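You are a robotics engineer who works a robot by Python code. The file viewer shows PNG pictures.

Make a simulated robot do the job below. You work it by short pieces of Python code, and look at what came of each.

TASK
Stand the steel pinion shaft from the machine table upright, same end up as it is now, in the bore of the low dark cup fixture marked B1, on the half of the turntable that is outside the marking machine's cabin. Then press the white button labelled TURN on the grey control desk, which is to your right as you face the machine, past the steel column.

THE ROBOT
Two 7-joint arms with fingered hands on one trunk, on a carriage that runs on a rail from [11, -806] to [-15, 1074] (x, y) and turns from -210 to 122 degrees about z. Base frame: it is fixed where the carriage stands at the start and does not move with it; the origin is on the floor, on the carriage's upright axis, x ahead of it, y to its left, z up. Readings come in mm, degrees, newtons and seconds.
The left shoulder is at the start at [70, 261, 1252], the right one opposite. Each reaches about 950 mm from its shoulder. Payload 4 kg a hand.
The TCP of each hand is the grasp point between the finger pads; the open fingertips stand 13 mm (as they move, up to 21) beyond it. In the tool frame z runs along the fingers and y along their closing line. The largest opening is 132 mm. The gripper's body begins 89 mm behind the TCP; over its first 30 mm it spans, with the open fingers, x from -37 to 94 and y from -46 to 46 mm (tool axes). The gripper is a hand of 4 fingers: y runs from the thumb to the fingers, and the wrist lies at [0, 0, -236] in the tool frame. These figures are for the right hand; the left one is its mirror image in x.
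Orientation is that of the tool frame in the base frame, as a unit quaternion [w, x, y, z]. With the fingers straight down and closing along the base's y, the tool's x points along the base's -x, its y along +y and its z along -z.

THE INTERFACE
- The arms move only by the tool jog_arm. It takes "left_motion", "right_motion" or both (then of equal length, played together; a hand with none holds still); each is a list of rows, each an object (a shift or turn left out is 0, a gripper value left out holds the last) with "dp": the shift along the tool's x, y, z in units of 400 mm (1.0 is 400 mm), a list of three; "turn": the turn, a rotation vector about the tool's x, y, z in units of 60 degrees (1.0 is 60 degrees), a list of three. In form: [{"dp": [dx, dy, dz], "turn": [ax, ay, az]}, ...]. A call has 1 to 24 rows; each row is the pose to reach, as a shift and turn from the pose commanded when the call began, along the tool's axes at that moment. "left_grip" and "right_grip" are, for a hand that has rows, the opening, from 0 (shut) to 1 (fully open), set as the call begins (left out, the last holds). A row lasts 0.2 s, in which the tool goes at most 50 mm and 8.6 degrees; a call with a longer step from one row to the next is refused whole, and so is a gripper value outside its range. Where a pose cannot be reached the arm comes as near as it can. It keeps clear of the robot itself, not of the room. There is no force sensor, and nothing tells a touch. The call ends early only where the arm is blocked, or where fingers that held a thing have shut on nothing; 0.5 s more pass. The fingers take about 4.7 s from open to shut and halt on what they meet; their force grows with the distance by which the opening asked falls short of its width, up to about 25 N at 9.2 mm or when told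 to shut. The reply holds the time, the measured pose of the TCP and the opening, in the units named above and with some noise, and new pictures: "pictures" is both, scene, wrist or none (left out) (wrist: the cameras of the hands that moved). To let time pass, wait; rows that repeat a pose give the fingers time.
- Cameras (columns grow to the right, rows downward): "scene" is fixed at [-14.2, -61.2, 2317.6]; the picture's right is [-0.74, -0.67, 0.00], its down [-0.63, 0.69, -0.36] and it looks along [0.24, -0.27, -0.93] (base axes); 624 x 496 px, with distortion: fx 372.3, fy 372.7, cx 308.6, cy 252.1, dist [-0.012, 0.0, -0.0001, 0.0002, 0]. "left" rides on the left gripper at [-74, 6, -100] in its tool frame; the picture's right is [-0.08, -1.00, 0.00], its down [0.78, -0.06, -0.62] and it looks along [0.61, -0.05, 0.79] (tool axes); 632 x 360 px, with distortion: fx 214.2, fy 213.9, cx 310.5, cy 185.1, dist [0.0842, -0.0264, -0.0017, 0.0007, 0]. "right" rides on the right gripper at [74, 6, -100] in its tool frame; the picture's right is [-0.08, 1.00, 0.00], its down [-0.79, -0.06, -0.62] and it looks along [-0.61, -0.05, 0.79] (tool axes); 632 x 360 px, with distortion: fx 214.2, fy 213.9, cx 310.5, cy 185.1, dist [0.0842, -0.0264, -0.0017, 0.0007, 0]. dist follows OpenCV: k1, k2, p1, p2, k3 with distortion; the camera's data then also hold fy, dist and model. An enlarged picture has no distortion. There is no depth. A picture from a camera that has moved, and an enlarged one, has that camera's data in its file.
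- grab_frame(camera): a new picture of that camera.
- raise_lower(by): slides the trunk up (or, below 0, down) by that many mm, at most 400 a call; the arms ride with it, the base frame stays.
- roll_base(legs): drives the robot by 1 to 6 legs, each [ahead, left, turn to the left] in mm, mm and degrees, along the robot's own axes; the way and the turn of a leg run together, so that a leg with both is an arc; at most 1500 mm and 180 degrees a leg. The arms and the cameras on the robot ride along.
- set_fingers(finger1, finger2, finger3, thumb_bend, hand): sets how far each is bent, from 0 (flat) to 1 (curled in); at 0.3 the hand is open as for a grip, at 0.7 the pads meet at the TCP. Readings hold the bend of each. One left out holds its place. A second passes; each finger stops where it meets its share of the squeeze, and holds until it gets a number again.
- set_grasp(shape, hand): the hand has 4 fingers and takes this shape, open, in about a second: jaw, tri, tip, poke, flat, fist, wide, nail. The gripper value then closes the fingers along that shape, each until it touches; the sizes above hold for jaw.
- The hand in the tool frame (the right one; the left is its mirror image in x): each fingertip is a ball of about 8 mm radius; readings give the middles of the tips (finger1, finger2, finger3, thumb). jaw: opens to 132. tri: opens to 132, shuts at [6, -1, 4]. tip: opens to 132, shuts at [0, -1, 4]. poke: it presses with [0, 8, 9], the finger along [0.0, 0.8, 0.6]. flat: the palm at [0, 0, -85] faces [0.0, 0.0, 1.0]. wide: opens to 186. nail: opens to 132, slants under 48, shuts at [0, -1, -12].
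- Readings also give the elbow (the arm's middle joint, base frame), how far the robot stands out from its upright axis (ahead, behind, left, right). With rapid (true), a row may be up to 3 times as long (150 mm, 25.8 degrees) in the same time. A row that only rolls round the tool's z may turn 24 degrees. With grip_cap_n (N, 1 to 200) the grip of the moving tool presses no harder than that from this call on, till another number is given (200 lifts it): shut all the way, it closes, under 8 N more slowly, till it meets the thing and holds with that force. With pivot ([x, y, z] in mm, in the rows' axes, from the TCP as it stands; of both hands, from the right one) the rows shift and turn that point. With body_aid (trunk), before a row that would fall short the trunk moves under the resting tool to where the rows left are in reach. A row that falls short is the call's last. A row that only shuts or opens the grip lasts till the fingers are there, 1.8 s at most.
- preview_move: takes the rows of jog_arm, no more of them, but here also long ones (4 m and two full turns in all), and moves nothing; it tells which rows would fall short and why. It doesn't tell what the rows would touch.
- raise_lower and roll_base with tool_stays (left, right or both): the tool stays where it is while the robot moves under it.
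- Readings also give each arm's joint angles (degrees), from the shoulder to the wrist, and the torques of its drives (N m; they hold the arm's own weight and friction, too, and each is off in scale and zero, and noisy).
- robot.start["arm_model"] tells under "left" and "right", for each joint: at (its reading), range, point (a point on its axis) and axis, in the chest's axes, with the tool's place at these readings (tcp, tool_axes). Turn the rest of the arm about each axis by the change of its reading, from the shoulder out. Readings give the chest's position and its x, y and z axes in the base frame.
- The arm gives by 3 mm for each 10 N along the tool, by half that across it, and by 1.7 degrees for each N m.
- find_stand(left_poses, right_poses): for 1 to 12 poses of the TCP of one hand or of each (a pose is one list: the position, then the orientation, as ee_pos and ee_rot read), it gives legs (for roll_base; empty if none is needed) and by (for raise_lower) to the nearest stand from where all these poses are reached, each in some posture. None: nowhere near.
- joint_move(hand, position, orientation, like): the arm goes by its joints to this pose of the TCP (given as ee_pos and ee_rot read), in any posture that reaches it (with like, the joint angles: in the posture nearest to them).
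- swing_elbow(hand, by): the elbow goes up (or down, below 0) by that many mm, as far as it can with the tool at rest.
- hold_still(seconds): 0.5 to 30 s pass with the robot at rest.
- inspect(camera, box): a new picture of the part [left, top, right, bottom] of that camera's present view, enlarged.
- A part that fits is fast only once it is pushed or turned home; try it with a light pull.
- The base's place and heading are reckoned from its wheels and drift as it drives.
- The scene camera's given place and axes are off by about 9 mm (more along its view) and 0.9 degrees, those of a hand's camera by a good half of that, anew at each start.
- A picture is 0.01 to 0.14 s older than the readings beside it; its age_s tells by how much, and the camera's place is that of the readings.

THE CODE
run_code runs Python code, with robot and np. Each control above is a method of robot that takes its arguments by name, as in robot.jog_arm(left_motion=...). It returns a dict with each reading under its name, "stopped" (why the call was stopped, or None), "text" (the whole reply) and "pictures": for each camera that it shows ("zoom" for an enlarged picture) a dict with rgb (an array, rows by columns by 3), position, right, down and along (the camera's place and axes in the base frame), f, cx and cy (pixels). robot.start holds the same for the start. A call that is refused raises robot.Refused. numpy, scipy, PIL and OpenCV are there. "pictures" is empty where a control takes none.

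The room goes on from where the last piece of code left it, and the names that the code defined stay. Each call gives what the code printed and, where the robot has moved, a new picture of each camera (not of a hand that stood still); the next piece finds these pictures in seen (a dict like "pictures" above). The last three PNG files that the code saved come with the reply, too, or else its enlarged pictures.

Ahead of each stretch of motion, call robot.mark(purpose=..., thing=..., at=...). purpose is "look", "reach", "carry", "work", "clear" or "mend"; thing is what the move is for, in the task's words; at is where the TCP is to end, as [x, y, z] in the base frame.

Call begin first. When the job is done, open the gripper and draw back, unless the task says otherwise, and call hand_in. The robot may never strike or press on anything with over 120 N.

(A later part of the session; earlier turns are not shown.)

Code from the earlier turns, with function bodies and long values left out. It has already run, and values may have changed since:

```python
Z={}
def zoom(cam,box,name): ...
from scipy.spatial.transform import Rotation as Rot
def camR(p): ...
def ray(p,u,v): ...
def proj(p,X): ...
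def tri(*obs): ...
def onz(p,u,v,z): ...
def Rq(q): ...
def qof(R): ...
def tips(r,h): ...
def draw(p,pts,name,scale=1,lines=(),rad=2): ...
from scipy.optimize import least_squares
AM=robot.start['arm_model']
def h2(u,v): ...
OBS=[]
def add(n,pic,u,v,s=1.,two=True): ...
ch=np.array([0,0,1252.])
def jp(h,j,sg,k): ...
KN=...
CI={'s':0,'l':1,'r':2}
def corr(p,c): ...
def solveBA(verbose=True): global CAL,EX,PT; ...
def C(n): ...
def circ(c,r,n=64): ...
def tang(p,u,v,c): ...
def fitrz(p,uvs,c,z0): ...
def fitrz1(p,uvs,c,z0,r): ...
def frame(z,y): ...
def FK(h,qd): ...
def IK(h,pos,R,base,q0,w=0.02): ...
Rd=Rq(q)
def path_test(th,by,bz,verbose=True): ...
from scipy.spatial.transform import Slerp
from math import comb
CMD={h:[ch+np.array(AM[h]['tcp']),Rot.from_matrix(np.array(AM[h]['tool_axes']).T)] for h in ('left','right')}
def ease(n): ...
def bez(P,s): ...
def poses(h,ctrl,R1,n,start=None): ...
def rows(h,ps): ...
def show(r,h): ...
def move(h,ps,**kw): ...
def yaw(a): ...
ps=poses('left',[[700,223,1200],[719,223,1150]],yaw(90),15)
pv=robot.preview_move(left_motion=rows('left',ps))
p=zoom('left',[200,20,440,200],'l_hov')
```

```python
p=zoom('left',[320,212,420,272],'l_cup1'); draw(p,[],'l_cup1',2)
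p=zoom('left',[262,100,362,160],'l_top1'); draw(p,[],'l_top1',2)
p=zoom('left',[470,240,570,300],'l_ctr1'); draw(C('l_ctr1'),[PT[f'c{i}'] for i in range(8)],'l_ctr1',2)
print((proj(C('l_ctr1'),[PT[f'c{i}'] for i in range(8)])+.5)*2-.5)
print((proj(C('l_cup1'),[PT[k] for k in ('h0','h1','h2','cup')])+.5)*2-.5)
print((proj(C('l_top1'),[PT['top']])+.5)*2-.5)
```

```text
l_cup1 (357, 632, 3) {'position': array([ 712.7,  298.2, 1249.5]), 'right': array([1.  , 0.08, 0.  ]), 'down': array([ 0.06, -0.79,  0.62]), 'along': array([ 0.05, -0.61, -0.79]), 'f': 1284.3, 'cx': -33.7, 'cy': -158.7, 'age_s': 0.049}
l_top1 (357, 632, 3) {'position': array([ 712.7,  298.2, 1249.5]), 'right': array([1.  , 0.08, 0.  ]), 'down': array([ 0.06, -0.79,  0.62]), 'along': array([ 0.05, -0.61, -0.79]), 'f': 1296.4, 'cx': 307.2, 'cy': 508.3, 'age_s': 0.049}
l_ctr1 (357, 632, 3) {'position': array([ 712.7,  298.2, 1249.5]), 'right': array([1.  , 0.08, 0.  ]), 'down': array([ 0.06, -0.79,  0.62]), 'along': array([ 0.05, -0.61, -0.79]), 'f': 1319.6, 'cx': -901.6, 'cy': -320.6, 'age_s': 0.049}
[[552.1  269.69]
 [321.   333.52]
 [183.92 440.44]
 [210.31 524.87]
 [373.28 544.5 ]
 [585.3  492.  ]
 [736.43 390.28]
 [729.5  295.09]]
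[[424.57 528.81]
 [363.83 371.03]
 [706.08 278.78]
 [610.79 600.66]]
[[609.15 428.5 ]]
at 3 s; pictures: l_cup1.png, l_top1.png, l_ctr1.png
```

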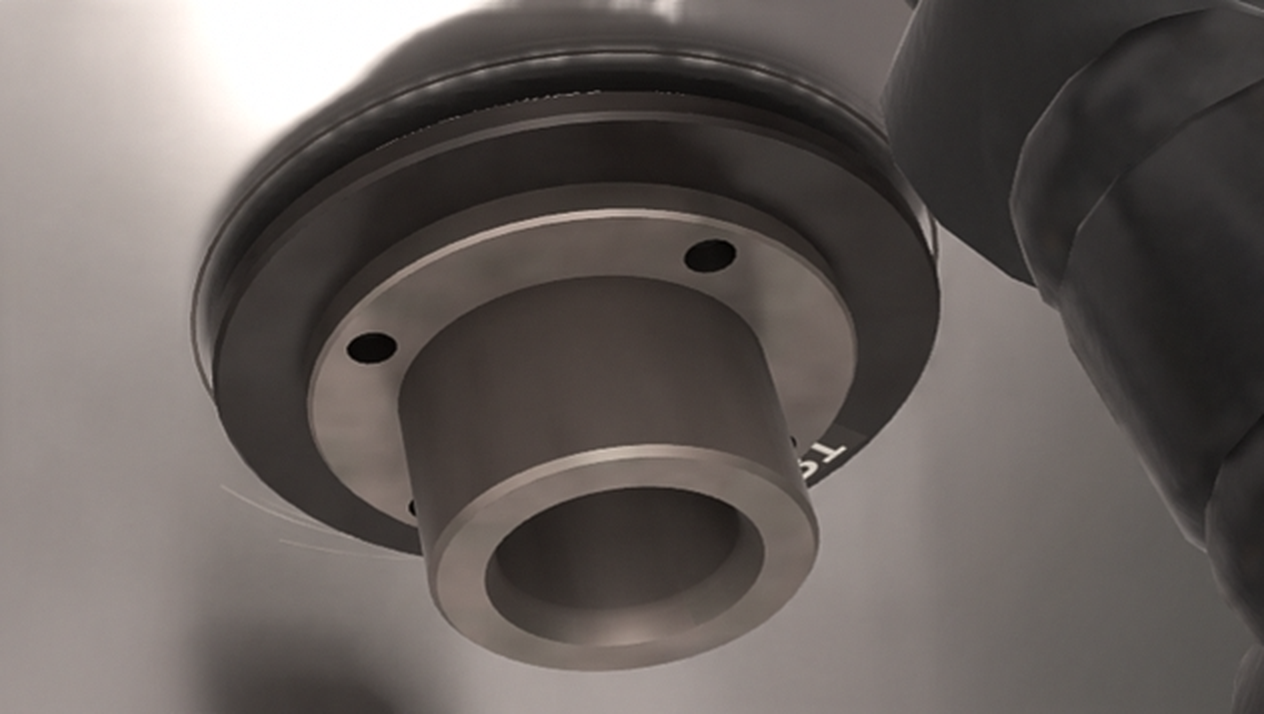

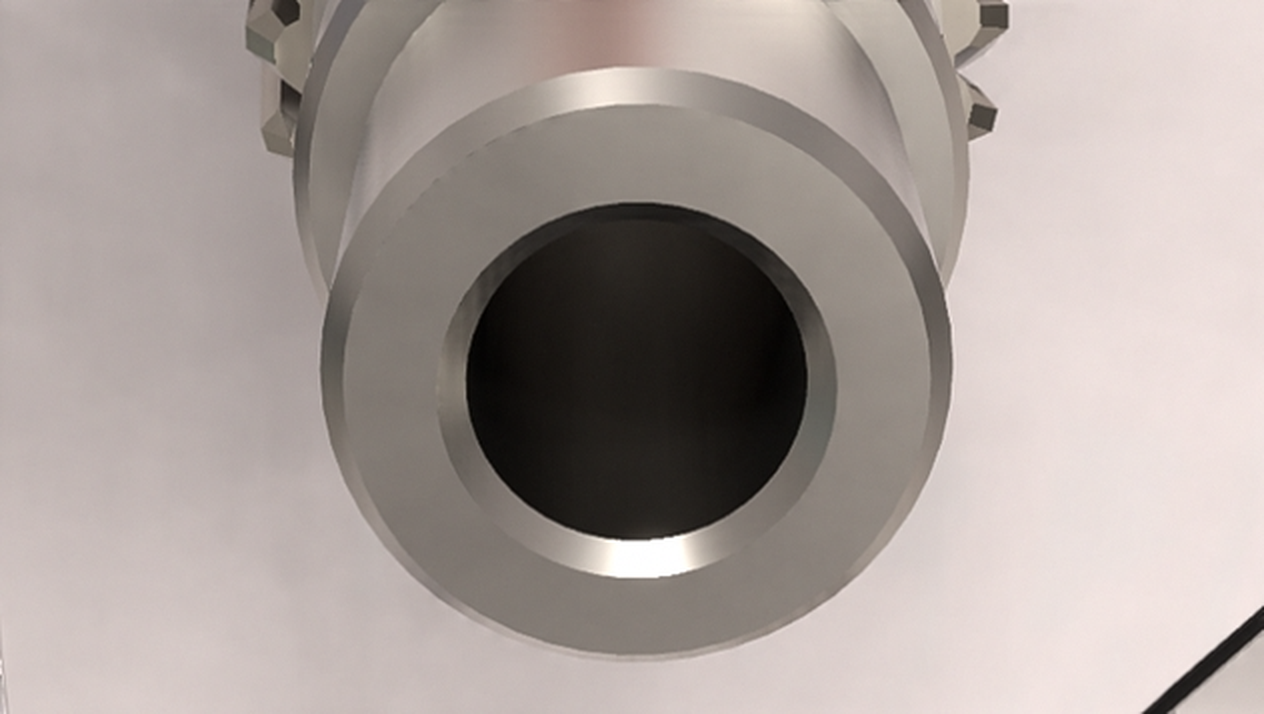

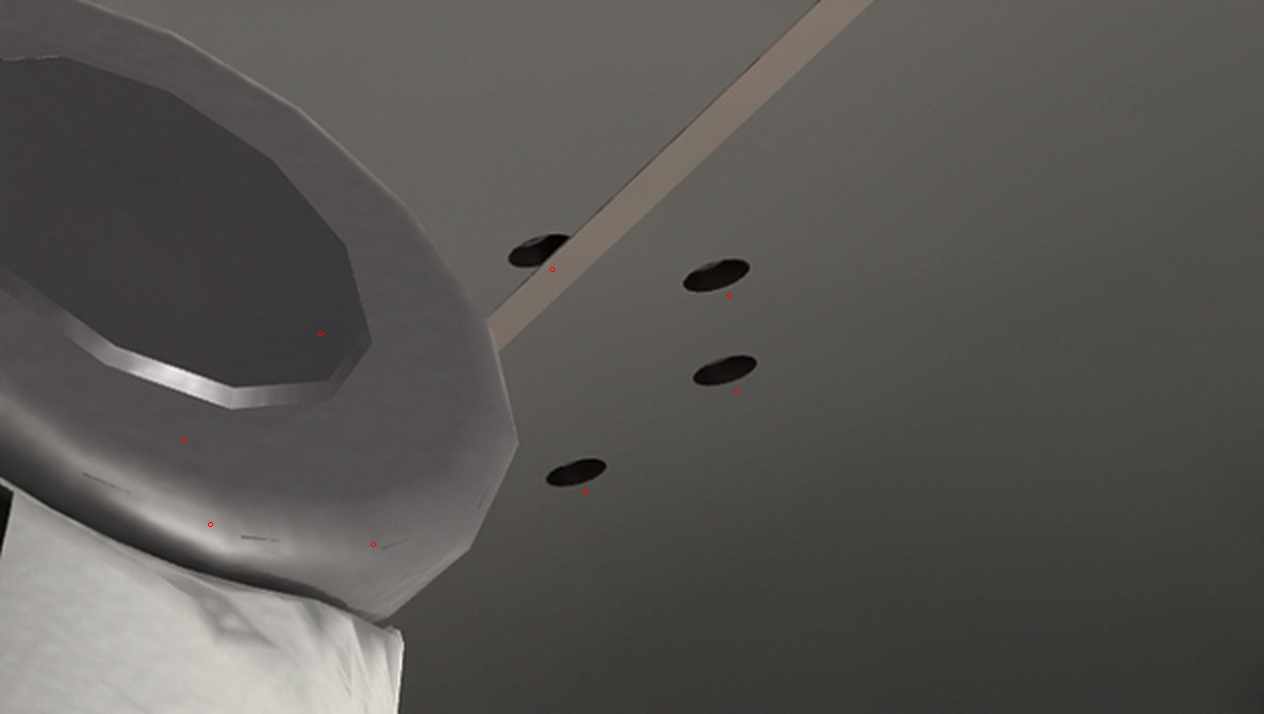

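```python
def fitcirc(p,uvs,z):
    P=np.array([onz(p,*h2(u,v),z)[:2] for u,v in uvs])
    s=least_squares(lambda x:np.linalg.norm(P-x[:2],axis=1)-x[2],[*P.mean(0),20]);return np.r_[s.x[:2],z],s.x[2],s.fun
def addc(n,pic,uvs,z,s=1.):
    c,r,e=fitcirc(C(pic),uvs,z);uv=proj(C(pic),c)[0];print(n,pic,c,round(r,2),e);OBS.append((n,pic,uv[0],uv[1],s))
for n,uv in [('c0',(541,250)),('c7',(716,275)),('c6',(725,370)),('c5',(576,472))]: add(n,'l_ctr1',*uv,1.5)
add('h1','l_cup1',371,347);add('h2','l_cup1',710,256)
addc('cup','l_cup1',[(485,580),(640,487),(765,552),(610,644)],978)
addc('top','l_top1',[(436,385),(637,202),(837,385),(637,578)],1086,2)
import inspect as _i
FLOOR={'f2':(12,6),'f0':(20,6)}
def solveBA(verbose=True):
    global CAL,PT,EX
    names=sorted({o[0] for o in OBS})
    X0=[tri(*[(C(o[1]),o[2],o[3]) for o in OBS if o[0]==n])[0] for n in names]
    def res(x):
        Cc=x[:18].reshape(3,6);e=x[18:20];P=dict(zip(names,x[20:].reshape(-1,3)))
        cz={k:corr(Z[k],Cc[CI[k[0]]]) for k in {o[1] for o in OBS}|{o[1] for o in KN}}
        r=[(proj(cz[pic],P[n])[0]-[u,v])/s for n,pic,u,v,s in OBS]
        r+=[(proj(cz[pic],f(e))[0]-[u,v])/s for f,pic,u,v,s in KN]
        r+=[Cc[0]/[6,6,10,.6,.6,.6],Cc[1]/[3,3,4,.35,.35,.35],Cc[2]/[3,3,4,.35,.35,.35]]
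        for g in ([f'c{i}' for i in range(8)],['h0','h1','h2'],['stk','stk2'],['f0','f1'],['f3','f4','f5','f6']):
            z=np.array([P[k][2] for k in g]);r.append((z-z.mean())/.3)
        r.append([(P[k][2]-a)/b for k,(a,b) in FLOOR.items()])
        return np.concatenate(r)
    s=least_squares(res,np.r_[CAL.ravel(),EX,np.ravel(X0)],loss='soft_l1',f_scale=2)
    CAL=s.x[:18].reshape(3,6);EX=s.x[18:20];PT=dict(zip(names,s.x[20:].reshape(-1,3)))
    sd=np.sqrt(np.diag(np.linalg.inv(s.jac.T@s.jac)))
    print(CAL,EX);print(sd[:18].reshape(3,6))
    for i,n in enumerate(names):
        if n in('c0','cup','top','h0','h1','h2','stk','f0','f2','post') or n[0]=='b':print(n,PT[n],sd[20+3*i:23+3*i])
    rr=res(s.x)
    print([(o[0] if isinstance(o[0],str) else 'K',o[1],rr[2*i:2*i+2].round(1).tolist()) for i,o in enumerate(OBS+KN) if np.abs(rr[2*i:2*i+2]).max()>1])
solveBA()
print(fitcirc(C('l_top1'),[(436,385),(637,202),(837,385),(637,578)],PT['top'][2]))
print(fitcirc(C('l_top1'),[(344,380),(637,103),(931,380),(637,654)],PT['top'][2]))
print(fitcirc(C('l_top1'),[(321,370),(637,66),(953,370),(637,660)],PT['top'][2]-2))
print(fitcirc(C('l_cup1'),[(485,580),(640,487),(765,552),(610,644)],PT['cup'][2]))
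print(fitrz(C('l_cup1'),[(497,560),(520,590),(600,610),(700,580),(739,522)],PT['cup'],970))
print('foot',fitrz(C('s_shaft2'),[(1008,535),(1025,600),(1005,672),(950,740),(880,770)],PT['top'],915))
```

```text
cup l_cup1 [ 876.2  -113.06  978.  ] 25.72 [ 0.19 -0.2   0.19 -0.19]
top l_top1 [ 720.52  225.47 1086.  ] 13.98 [-0.01  0.01 -0.01  0.01]
[[ -7.97   1.7  -15.33  -0.23  -0.14  -0.33]
 [  0.71  -0.6   -7.45   0.11   0.08   0.07]
 [  5.51   0.11   5.9    0.28   0.37   0.11]] [67.99 62.17]
[[2.01 3.27 3.75 0.16 0.1  0.09]
 [1.22 1.44 2.31 0.14 0.11 0.15]
 [1.66 1.56 2.44 0.11 0.13 0.11]]
c0 [1294.24 -187.14  902.74] [3.66 1.81 2.53]
cup [ 881.9  -125.2   968.22] [1.81 1.28 2.18]
f0 [   71.82 -1268.08    20.86] [4.54 5.66 5.01]
f2 [ 152.18 -952.2    14.56] [4.17 4.65 5.  ]
h0 [ 858.75 -166.31  927.56] [1.96 1.32 2.25]
h1 [ 835.93 -113.66  927.57] [1.72 1.18 2.22]
h2 [896.91 -80.62 927.58] [1.89 1.18 2.22]
post [ 647.71  372.75 1122.86] [0.89 1.34 2.38]
stk [698.59 310.98 909.15] [1.53 1.42 2.6 ]
top [ 721.28  224.14 1080.26] [1.23 0.8  2.28]
[]
(array([ 721.3 ,  224.12, 1080.26]), np.float64(14.438735550024584), array([-0.01,  0.01, -0.01,  0.  ]))
(array([ 721.36,  224.22, 1080.26]), np.float64(21.09260551380909), array([-0.01,  0.01, -0.01,  0.01]))
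(array([ 721.34,  224.28, 1078.26]), np.float64(22.865820369988686), array([ 0.02, -0.02,  0.02, -0.02]))
(array([ 881.98, -125.23,  968.22]), np.float64(26.53333468004274), array([ 0.2 , -0.21,  0.2 , -0.2 ]))
(array([ 23.48, 962.23]), array([ 0.06,  0.15,  0.36, -0.52, -0.05]))
foot (array([ 23.52, 910.56]), array([ 0.04,  0.06, -0.2 ,  0.24, -0.13]))
at 3 s; pictures: none, as the robot has not moved
```

```python
robot.mark(purpose='reach',thing='steel pinion shaft',at=[721,224,1062])
r=robot.raise_lower(by=130,tool_stays='both');show(r,'left');show(r,'right')
if not r['stopped']:
    r2=robot.roll_base(legs=[[0,0,-62]],tool_stays='left');print(r2['text'])
```

```text
t 6.1 stopped None
  left ee_pos [718.7, 223.2, 1149.8]
  left ee_rot [0.001, -0.706, 0.708, -0.001]
  left width 89.0
  left bend [0.43, 0.43, 0.43, 0.44]
  left fingertips [[-23.8, 53.4, 4.3], [0.1, 53.1, 4.7], [23.2, 53.5, 4.3], [0.5, -54.9, 4.1]]
  left joint angles [91.9, 22.8, -94.1, 44.9, -86.5, 88.8, 21.9]
  left joint torques [25.49, -1.09, 5.95, -1.95, 0.73, -0.02, -0.03]
  left elbow [423.7, 378.2, 1388.7]
  cmd [ 719.  223. 1150.] tool z [   0.28   -0.   -100.  ] base [-2.7, -0.7, 0.0] [0.3, -0.2, 1381.1]
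t 6.1 stopped None
  right ee_pos [517.6, -192.4, 1233.9]
  right ee_rot [0.001, 0.001, 1.0, 0.0]
  right width 131.9
  right bend [0.3, 0.3, 0.3, 0.3]
  right fingertips [[23.1, 74.4, 5.1], [-0.1, 73.5, 5.5], [-23.2, 74.0, 4.7], [-0.6, -75.3, 3.6]]
  right joint angles [95.3, 41.2, -83.2, 97.6, -84.7, 99.5, 147.2]
  right joint torques [20.8, -0.46, 9.66, -1.04, 0.89, 0.04, 0.03]
  right elbow [367.6, -483.6, 1410.4]
  cmd [ 518.  -191.6 1234.3] tool z [   0.2   -0.  -100. ] base [-2.7, -0.7, 0.0] [0.3, -0.2, 1381.1]
time: 14.9
left_ee_pos: [712.4, 245.3, 1149.5]
left_ee_rot: [0.001, 0.717, -0.697, 0.001]
left_width: 89.0
left_shape: jaw
left_bend: [0.43, 0.43, 0.43, 0.44]
left_fingertips: [[-23.8, 53.4, 4.3], [0.1, 53.1, 4.7], [23.2, 53.5, 4.3], [0.5, -54.9, 4.1]]
left_joint angles: [94.4, 129.6, -89.8, 92.6, -92.6, 93.7, 24.7]
left_joint torques: [-3.99, -2.94, 7.81, -1.34, 0.69, -0.06, -0.08]
left_elbow: [422.3, 408.9, 1363.7]
right_ee_pos: [92.4, -544.7, 1234.9]
right_ee_rot: [0.001, 0.503, 0.864, 0.0]
right_width: 131.9
right_shape: jaw
right_bend: [0.3, 0.3, 0.3, 0.3]
right_fingertips: [[23.1, 74.4, 5.1], [-0.1, 73.5, 5.5], [-23.2, 74.0, 4.7], [-0.6, -75.3, 3.6]]
right_joint angles: [94.8, 41.2, -82.6, 97.6, -85.0, 99.8, 147.2]
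right_joint torques: [20.71, -0.88, 9.32, -0.75, 0.86, 0.01, 0.1]
right_elbow: [-236.4, -561.6, 1413.0]
trunk travel left (down, up): [-859.0, 81.0]
robot x, y, heading: [-1.8, -1.1, -60.1]
stands out: [948.0, 1182.0, 840.0, 599.0]
chest position: [-0.8, -1.4, 1381.8]
chest axes: [[0.4972, -0.8676, 0.0], [0.8676, 0.4972, 0.0001], [-0.0001, -0.0001, 1.0]]
at 15 s; pictures: scene, right, left
```

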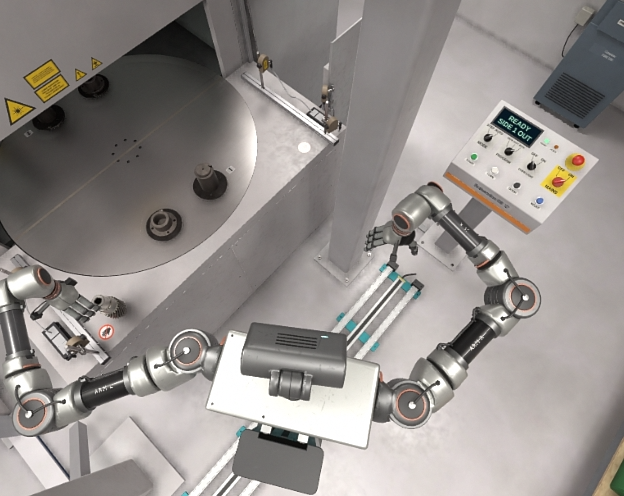

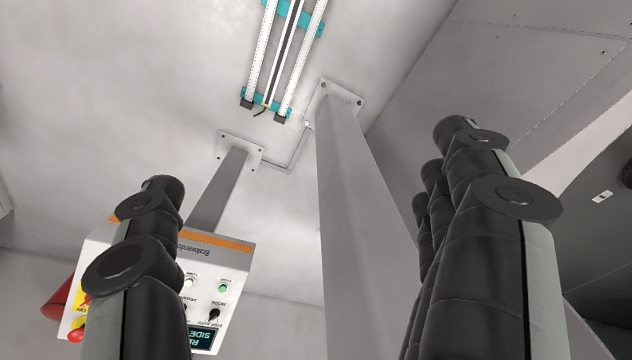

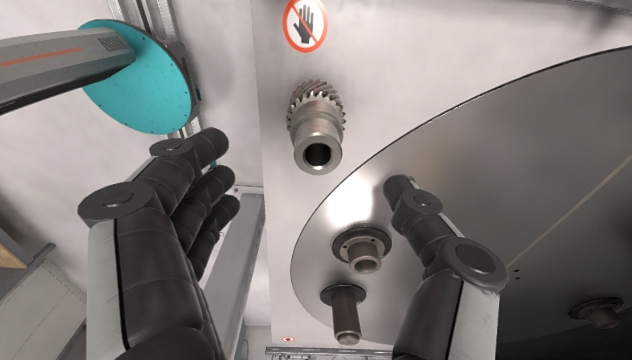

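```python
p=zoom('left',[314,218,414,278],'l_cup2'); draw(p,[],'l_cup2',2)
p=zoom('left',[268,122,368,182],'l_top2'); draw(p,[],'l_top2',2)
p=zoom('right',[160,255,260,315],'r_desk2'); draw(p,[],'r_desk2',2)
print((proj(C('l_cup2'),[PT[k] for k in ('h1','h2','cup')])+.5)*2-.5)
print((proj(C('l_top2'),[PT['top']])+.5)*2-.5)
```

```text
l_cup2 (357, 632, 3) {'position': array([ 704.6,  319.1, 1249.1]), 'right': array([0.99, 0.1 , 0.  ]), 'down': array([ 0.08, -0.78,  0.62]), 'along': array([ 0.06, -0.61, -0.79]), 'f': 1285.9, 'cx': 0.9, 'cy': -194.4, 'age_s': 0.04}
l_top2 (357, 632, 3) {'position': array([ 704.6,  319.1, 1249.1]), 'right': array([0.99, 0.1 , 0.  ]), 'down': array([ 0.08, -0.78,  0.62]), 'along': array([ 0.06, -0.61, -0.79]), 'f': 1284.3, 'cx': 271.6, 'cy': 375.6, 'age_s': 0.04}
r_desk2 (357, 632, 3) {'position': array([  58.8, -479.1, 1333.6]), 'right': array([0.9 , 0.43, 0.  ]), 'down': array([ 0.34, -0.71,  0.62]), 'along': array([ 0.26, -0.56, -0.79]), 'f': 1296.4, 'cx': 904.4, 'cy': -409.9, 'age_s': 0.037}
[[407.46 347.18]
 [738.31 266.09]
 [648.73 568.37]]
[[616.21 398.77]]
at 15 s; pictures: l_cup2.png, l_top2.png, r_desk2.png
```

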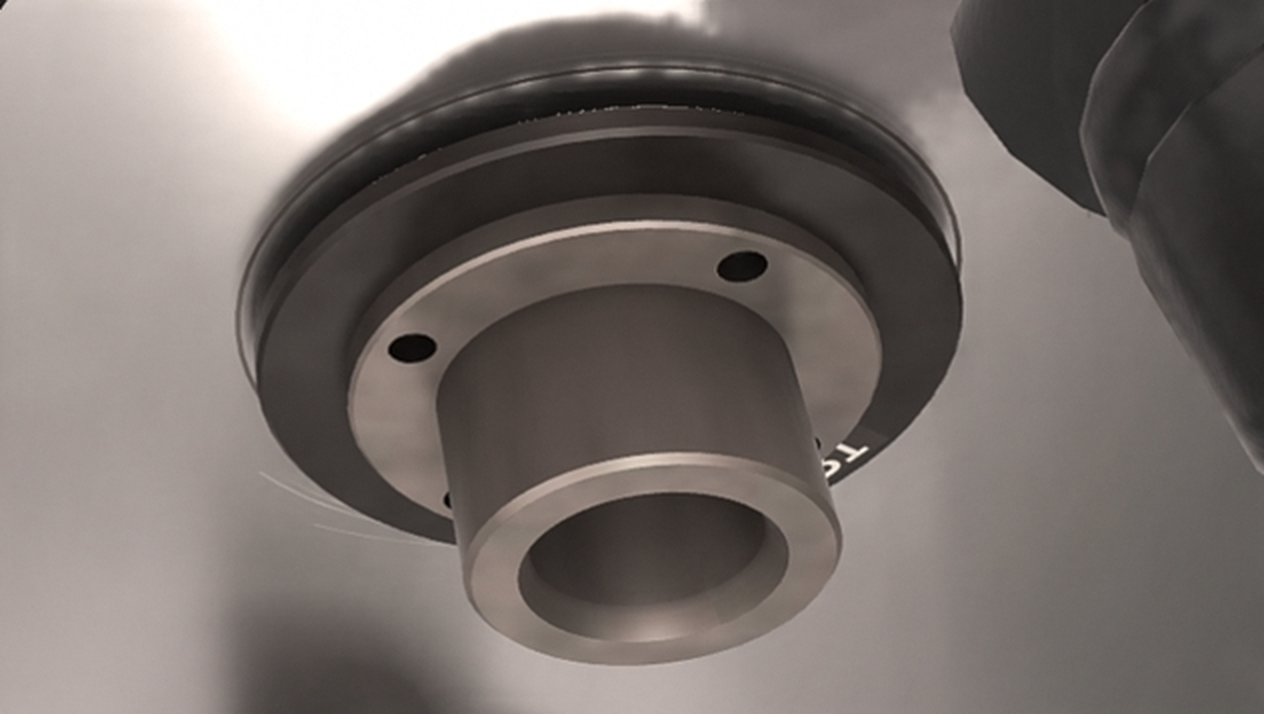

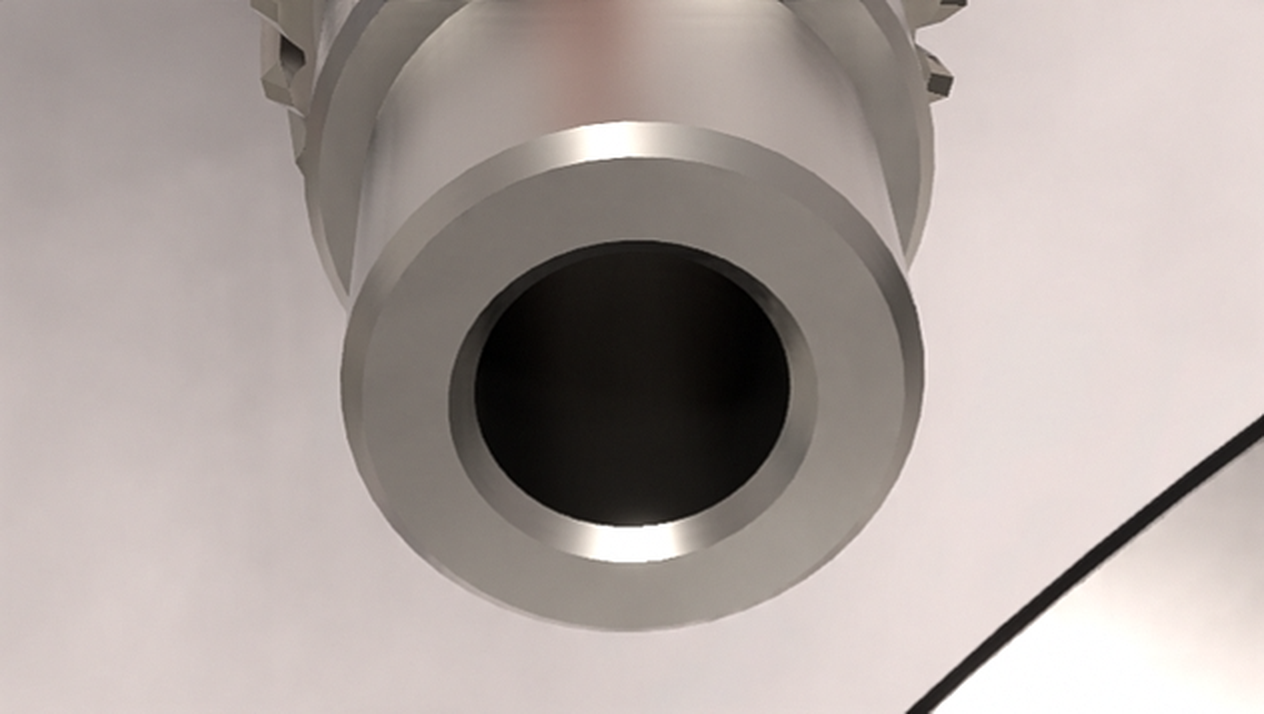

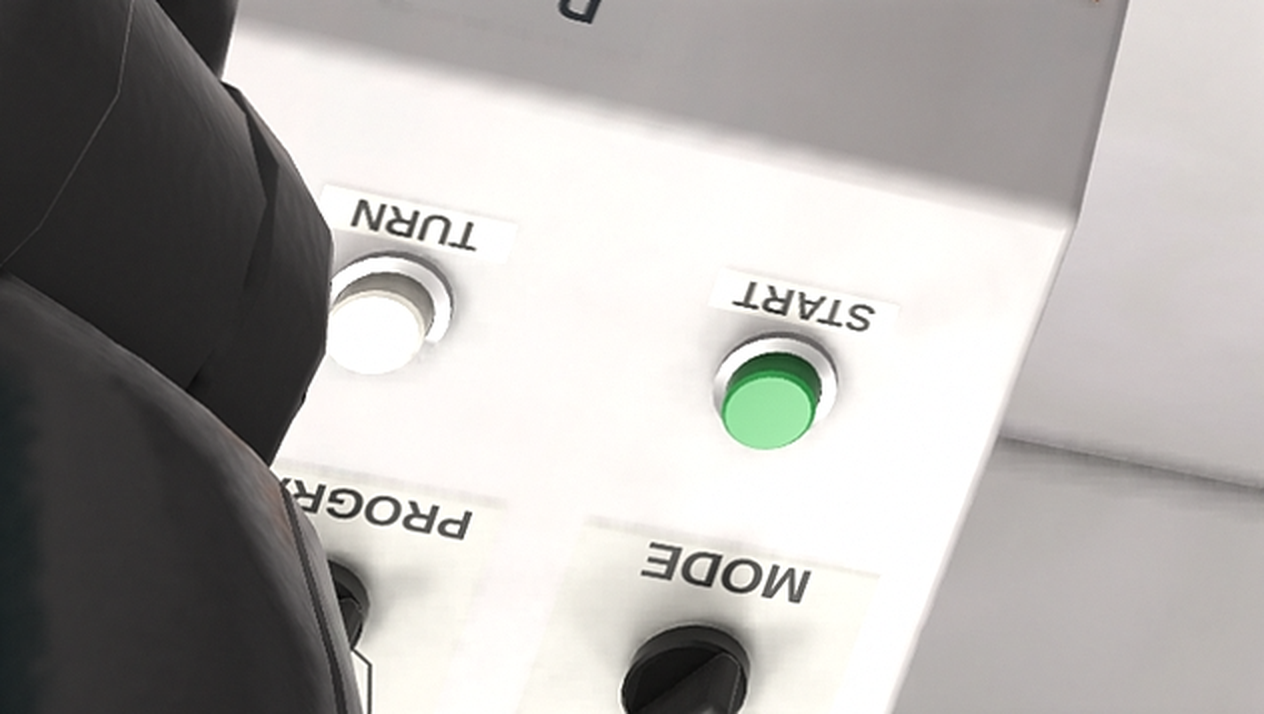

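```python
print(fitcirc(C('l_top2'),[(448,402),(635,240),(818,402),(632,563)],PT['top'][2]))
print(fitcirc(C('l_top2'),[(361,395),(635,157),(905,395),(632,631)],PT['top'][2]))
print(fitcirc(C('l_cup2'),[(518,578),(670,492),(790,556),(640,641)],PT['cup'][2]))
print(onz(C('l_cup2'),*h2(412,348),PT['h1'][2]),onz(C('l_cup2'),*h2(742,266),PT['h1'][2]))
def meas(h,n=12):
    rs=[robot.grab_frame(camera=h) for _ in range(n)]
    return rs
g=robot.grab_frame(camera='left');print(g.keys());print(g['text'])
print([robot.grab_frame(camera='left')['pictures']['left']['position'] for _ in range(4)])
pv=robot.preview_move(left_motion=[{'dp':[0,0,0]}]);print(pv['text'])
CMD['left']=[np.array(r2['left_ee_pos']),yaw(91.65)]
W=[[721.5,224,1120],[721.5,224,1062],[721.5,224,1145],[760,137,1145],[800,50,1145],[840,-38,1145],[882,-125,1145],[882,-125,1130],[882,-125,1080],[892,-135,1080]]
pv=robot.preview_move(left_motion=rows('left',[(np.array(w),yaw(90)) for w in W]));print(pv['text'])
```

```text
(array([ 722.68,  223.39, 1080.26]), np.float64(14.425914982394046), array([-0.01,  0.01, -0.01,  0.01]))
(array([ 722.67,  223.33, 1080.26]), np.float64(21.160815559609077), array([ 0.01, -0.01,  0.01, -0.01]))
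(array([ 882.86, -125.29,  968.22]), np.float64(26.65621083349564), array([ 0.12, -0.12,  0.12, -0.11]))
[ 836.92 -113.84  927.57] [897.65 -80.53 927.57]
dict_keys(['stopped', 'text', 'taken', 'pictures'])
taken
[array([ 704.6,  319.1, 1249.1]), array([ 704.6,  319.1, 1249.1]), array([ 704.6,  319.1, 1249.1]), array([ 704.6,  319.1, 1249.1])]
every row is in reach
left fingertips at the last pose, as now bent (base frame): [[659.0, 267.0, 1145.0], [659.0, 244.0, 1145.0], [660.0, 221.0, 1145.0], [767.0, 247.0, 1146.0]]
every row is in reach
left fingertips at the last pose, as now bent (base frame): [[838.0, -112.0, 1076.0], [838.0, -135.0, 1076.0], [838.0, -158.0, 1076.0], [946.0, -135.0, 1077.0]]
at 15 s; pictures: scene
```

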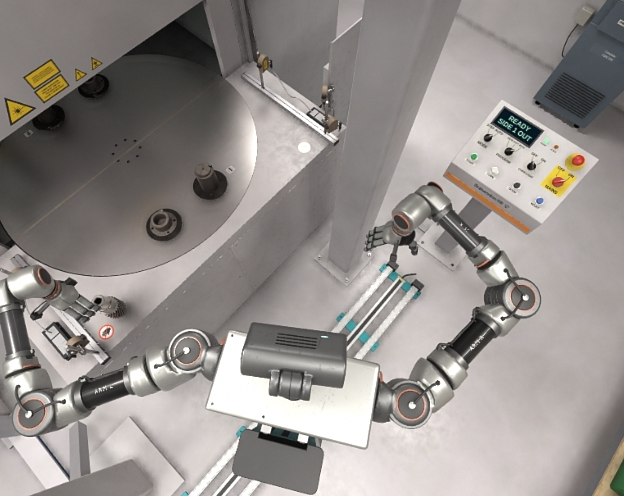

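```python
CMD['left']=[np.array([712.4,245.4,1149.7]),yaw(91.65)]
robot.mark(purpose='reach',thing='steel pinion shaft',at=[722,223.7,1061])
r3=move('left',poses('left',[[722,223.7,1140],[722,223.7,1120],[722,223.7,1061]],yaw(90),9))
p=zoom('left',[170,50,470,270],'l_g0'); draw(C('l_g0'),[],'l_g0',2,lines=[circ([722.3,223.6,1080.3],14.43)])
```

```text
t 17.1 stopped None
  left ee_pos [723.0, 224.3, 1061.1]
  left ee_rot [0.001, 0.707, -0.707, 0.002]
  left width 89.0
  left bend [0.43, 0.43, 0.43, 0.44]
  left fingertips [[-23.8, 53.4, 4.3], [0.1, 53.1, 4.7], [23.2, 53.5, 4.3], [0.5, -54.9, 4.1]]
  left joint angles [98.9, 126.4, -104.8, 90.6, -95.2, 82.3, 25.4]
  left joint torques [-3.01, -4.53, 8.29, -0.65, 0.7, -0.02, -0.01]
  left elbow [441.1, 393.7, 1342.4]
  cmd [ 722.   223.7 1061. ] tool z [   0.14   -0.42 -100.  ] base [-1.8, -1.1, -60.1] [-0.5, -1.2, 1382.3]
l_g0 (357, 632, 3) {'position': array([ 716.9,  298.1, 1159.4]), 'right': array([1.  , 0.08, 0.  ]), 'down': array([ 0.06, -0.78,  0.62]), 'along': array([ 0.05, -0.62, -0.78]), 'f': 355.5, 'cx': 301.7, 'cy': 217.7, 'age_s': 0.042}
at 17 s; pictures: scene, left, l_g0.png
```

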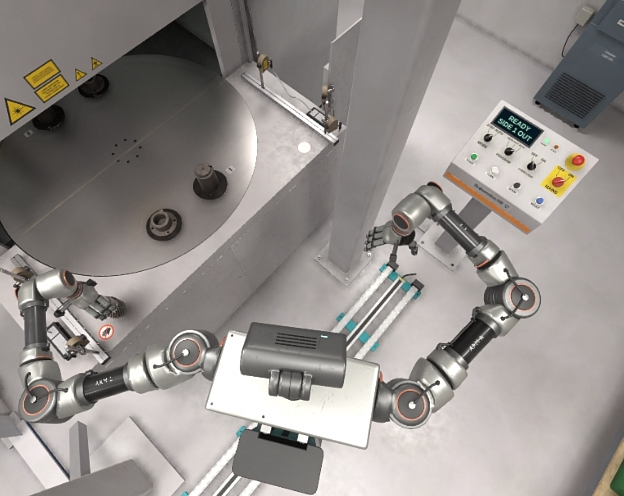

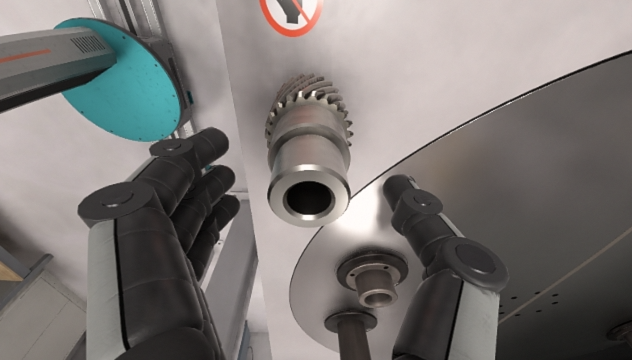

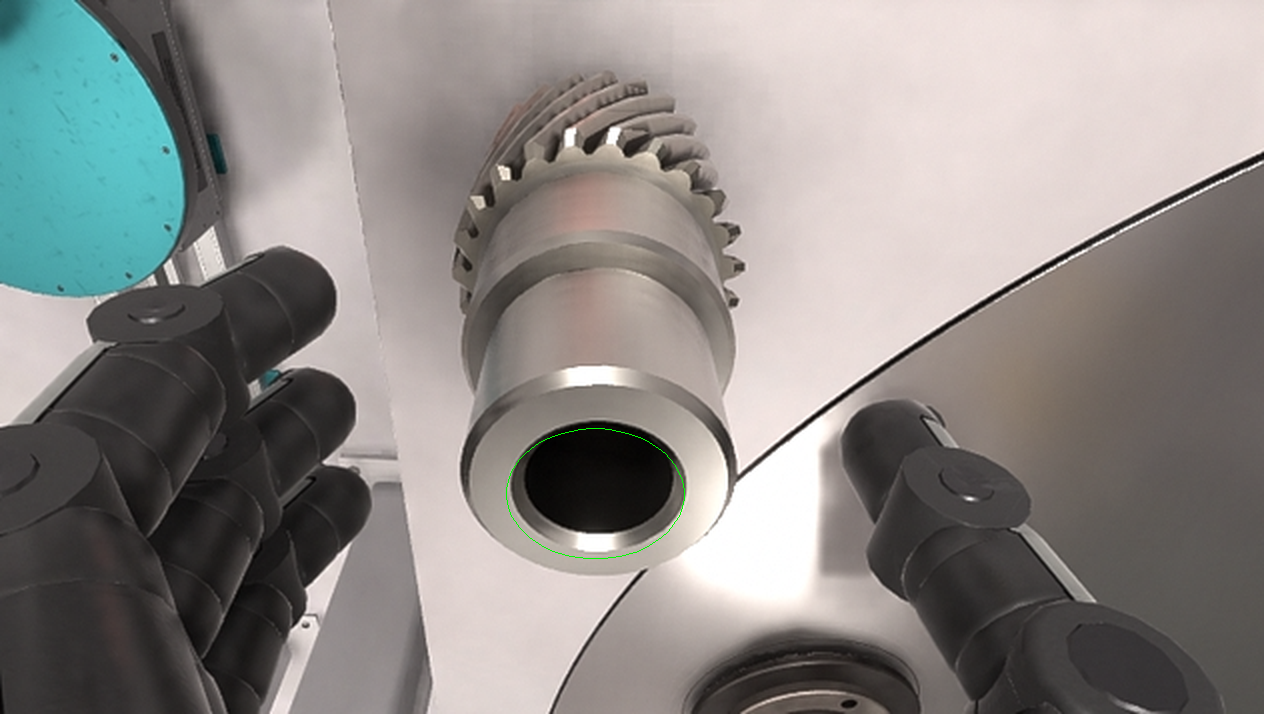

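```python
p=zoom('left',[250,160,370,232],'l_top3'); draw(p,[],'l_top3',2)
p=zoom('left',[320,245,430,315],'l_cup3'); draw(p,[],'l_cup3',2)
def ball(p,c,r):
    d=c-p['position'];d/=np.linalg.norm(d);a=np.cross(d,[0,0,1.]);a/=np.linalg.norm(a);b=np.cross(d,a);t=np.linspace(0,2*np.pi,40)
    return c+r*(np.outer(np.cos(t),a)+np.outer(np.sin(t),b))
draw(C('l_g0'),tips(r3,'left'),'l_g0',2,lines=[ball(C('l_g0'),c,8.5) for c in tips(r3,'left')])
```

```text
l_top3 (357, 632, 3) {'position': array([ 716.9,  298.1, 1159.4]), 'right': array([1.  , 0.08, 0.  ]), 'down': array([ 0.06, -0.78,  0.62]), 'along': array([ 0.05, -0.62, -0.78]), 'f': 1064.5, 'cx': 318.7, 'cy': 124.6, 'age_s': 0.042}
l_cup3 (357, 632, 3) {'position': array([ 716.9,  298.1, 1159.4]), 'right': array([1.  , 0.08, 0.  ]), 'down': array([ 0.06, -0.78,  0.62]), 'along': array([ 0.05, -0.62, -0.78]), 'f': 1116.6, 'cx': -11.2, 'cy': -305.1, 'age_s': 0.042}
at 17 s; pictures: l_top3.png, l_cup3.png, l_g0.png
```

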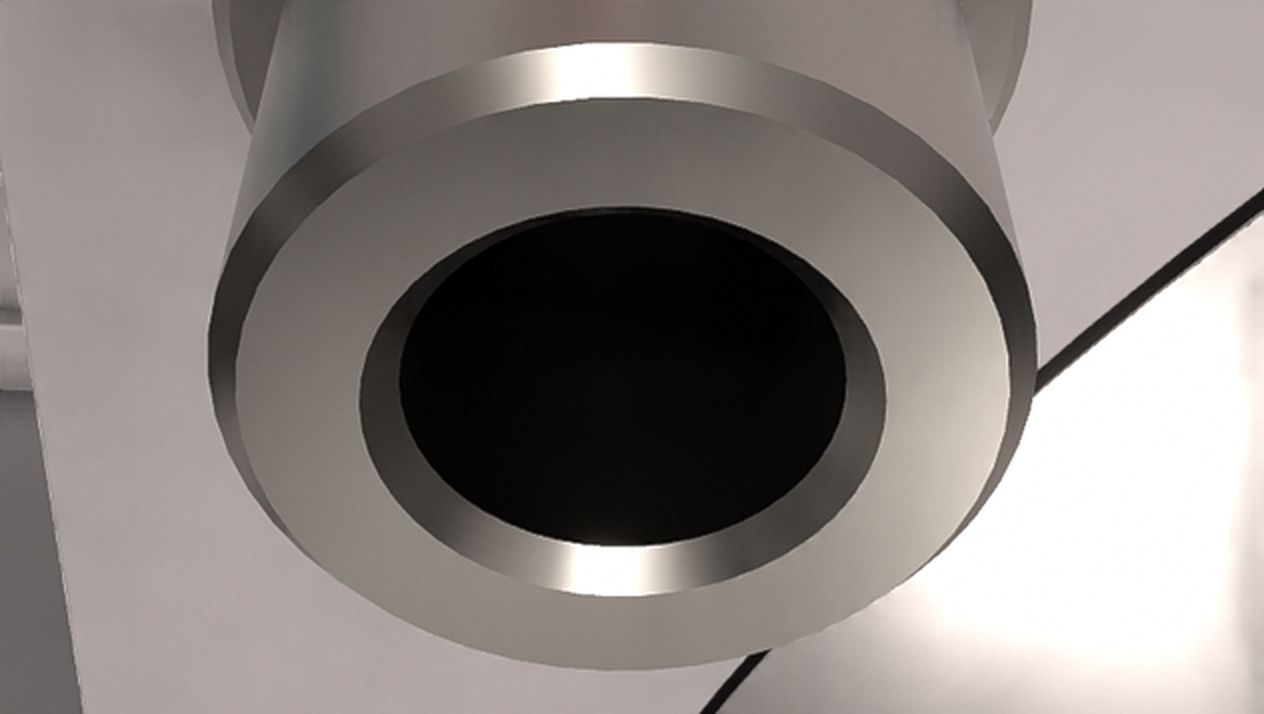

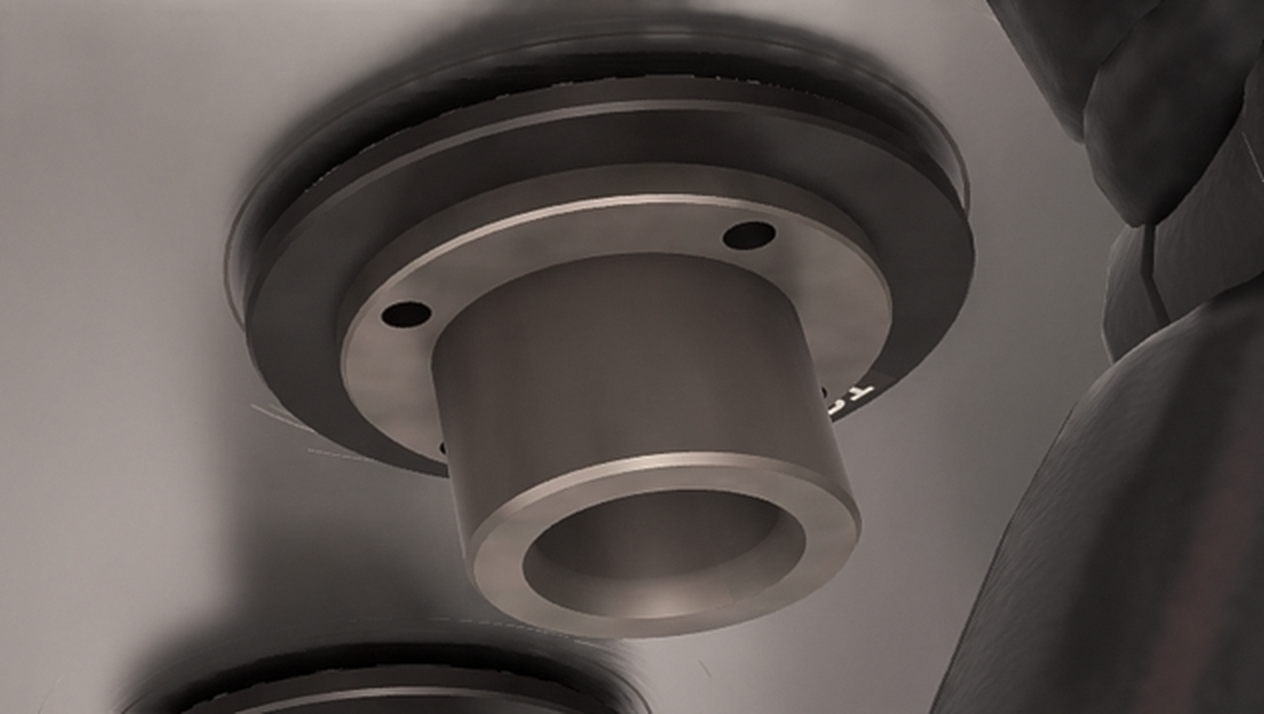

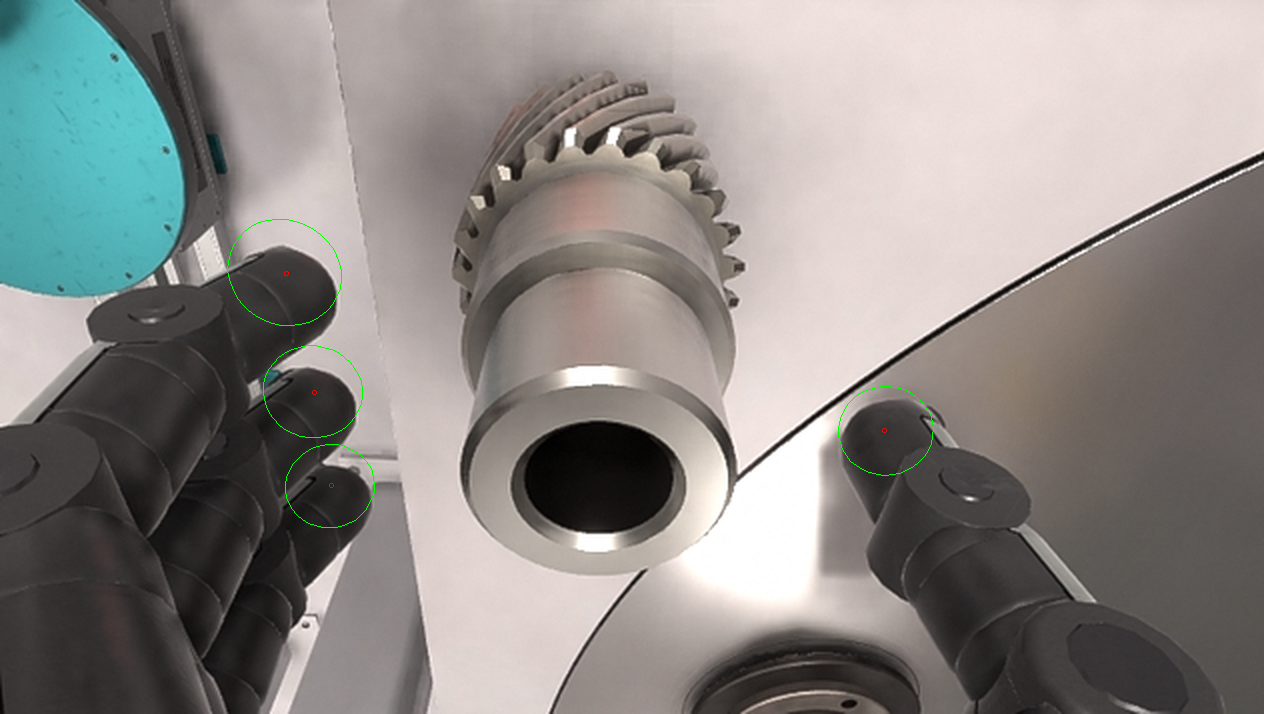

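```python
print(fitcirc(C('l_top3'),[(359,402),(623,205),(886,400),(623,597)],PT['top'][2]))
print(fitcirc(C('l_top3'),[(236,385),(623,97),(1011,385),(623,669)],PT['top'][2]))
print(fitcirc(C('l_cup3'),[(523,567),(690,490),(806,540),(640,618)],PT['cup'][2]))
print(onz(C('l_cup3'),*h2(406,314),PT['h1'][2]),onz(C('l_cup3'),*h2(749,235),PT['h1'][2]))
p=zoom('right',[110,60,510,280],'r_f'); draw(C('r_f'),tips(r3,'right'),'r_f',2,lines=[ball(C('r_f'),c,8.5) for c in tips(r3,'right')])
p=zoom('scene',[70,275,140,335],'s_g'); draw(C('s_g'),tips(r3,'left'),'s_g',2,lines=[ball(C('s_g'),c,8.5) for c in tips(r3,'left')])
```

```text
(array([ 722.73,  225.25, 1080.26]), np.float64(14.219552293518516), array([-0.05,  0.05, -0.05,  0.04]))
(array([ 722.78,  225.35, 1080.26]), np.float64(20.711434655004123), array([ 0.05, -0.06,  0.05, -0.05]))
(array([ 882.56, -124.55,  968.22]), np.float64(26.513991912068057), array([ 0.06, -0.06,  0.06, -0.06]))
[ 836.69 -112.76  927.57] [897.23 -79.46 927.57]
r_f (357, 632, 3) {'position': array([  59.1, -478.8, 1333.6]), 'right': array([ 0.9 ,  0.43, -0.  ]), 'down': array([ 0.34, -0.71,  0.62]), 'along': array([ 0.26, -0.56, -0.79]), 'f': 354.9, 'cx': 317.2, 'cy': 201.9, 'age_s': 0.04}
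s_g (497, 624, 3) {'position': array([ -14.2,  -61.2, 2317.6]), 'right': array([-0.74, -0.67,  0.  ]), 'down': array([-0.63,  0.69, -0.36]), 'along': array([ 0.24, -0.27, -0.93]), 'f': 3063.2, 'cx': 1995.1, 'cy': -188.7, 'age_s': 0.03}
at 17 s; pictures: r_f.png, s_g.png
```

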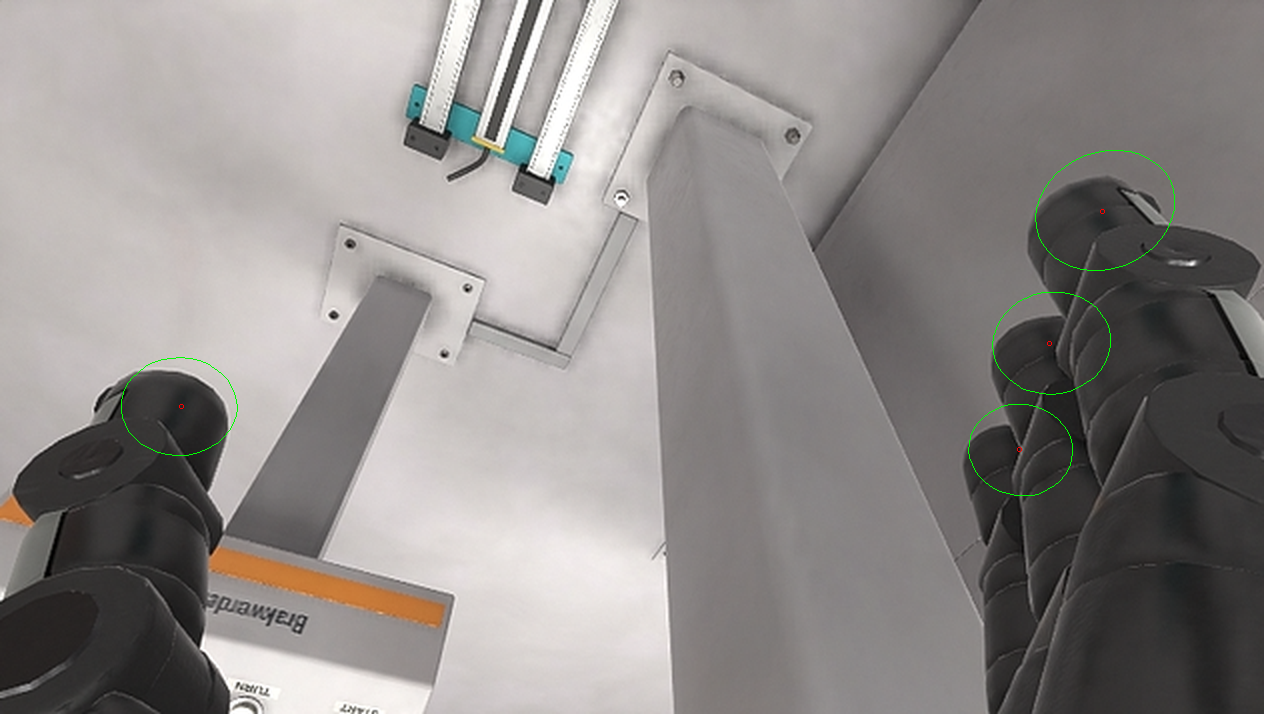

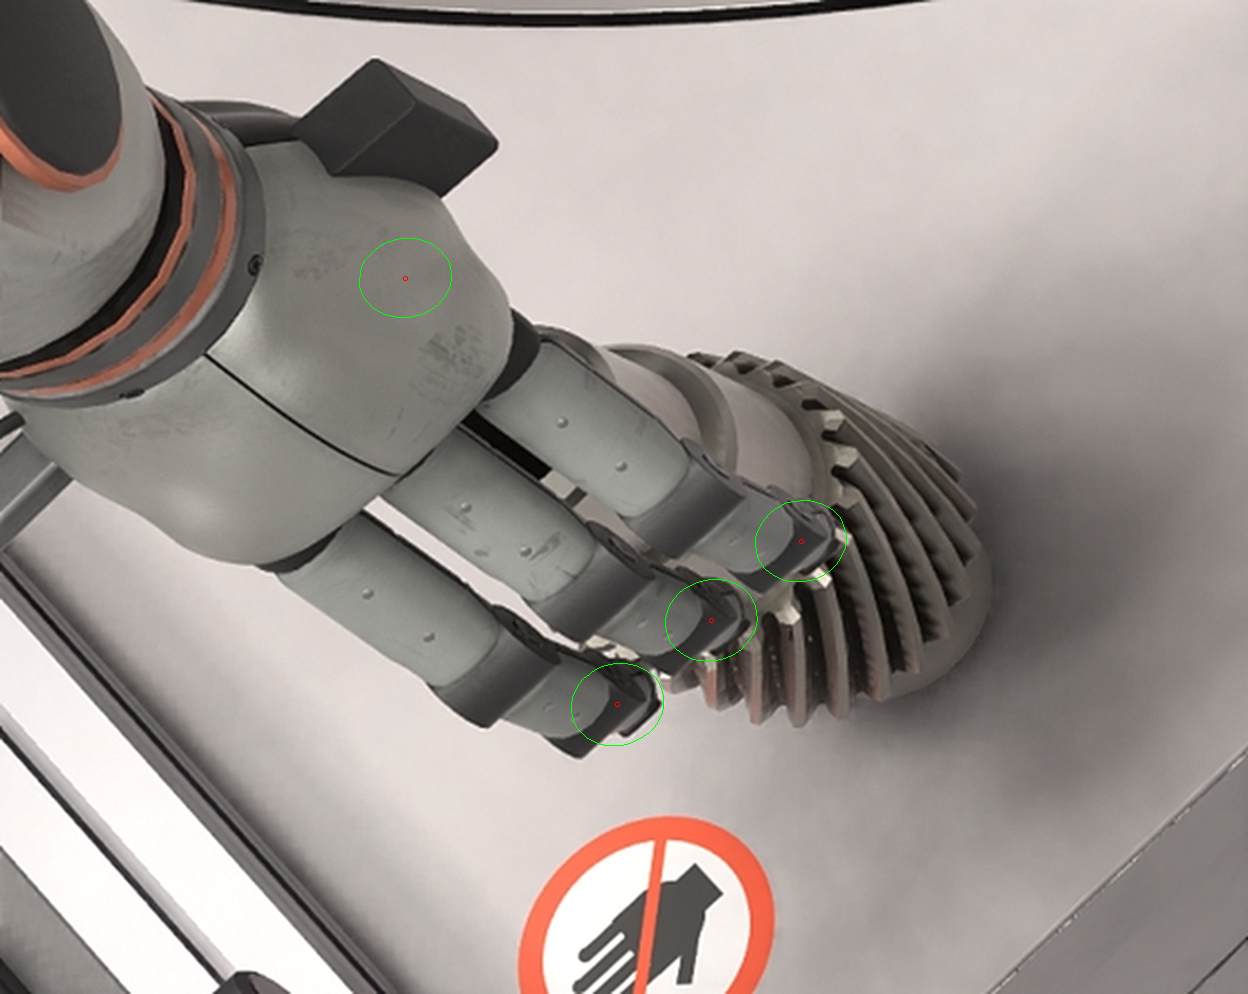

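```python
r4=move('left',[tuple(CMD['left'])]*3,left_grip=0.0)
p=zoom('left',[170,50,470,270],'l_g1'); draw(p,[],'l_g1',2)
```

```text
t 20.7 stopped None
  left ee_pos [723.3, 224.0, 1061.1]
  left ee_rot [0.001, 0.707, -0.707, 0.002]
  left width 33.4
  left bend [0.64, 0.57, 0.65, 0.58]
  left fingertips [[-22.8, 18.9, 5.1], [0.1, 29.8, 4.7], [22.7, 16.4, 5.6], [-0.4, -29.0, 3.1]]
  left joint angles [98.9, 126.4, -104.8, 90.6, -95.2, 82.2, 25.4]
  left joint torques [-2.74, -4.88, 7.68, -0.92, 0.87, 0.36, -0.08]
  left elbow [441.1, 393.7, 1342.4]
  cmd [ 722.   223.7 1061. ] tool z [   0.14   -0.42 -100.  ] base [-1.8, -1.1, -60.1] [-0.4, -1.3, 1382.2]
l_g1 (357, 632, 3) {'position': array([ 717.2,  297.8, 1159.4]), 'right': array([1.  , 0.08, 0.  ]), 'down': array([ 0.06, -0.78,  0.62]), 'along': array([ 0.05, -0.62, -0.78]), 'f': 355.5, 'cx': 301.7, 'cy': 217.7, 'age_s': 0.047}
at 21 s; pictures: scene, left, l_g1.png
```

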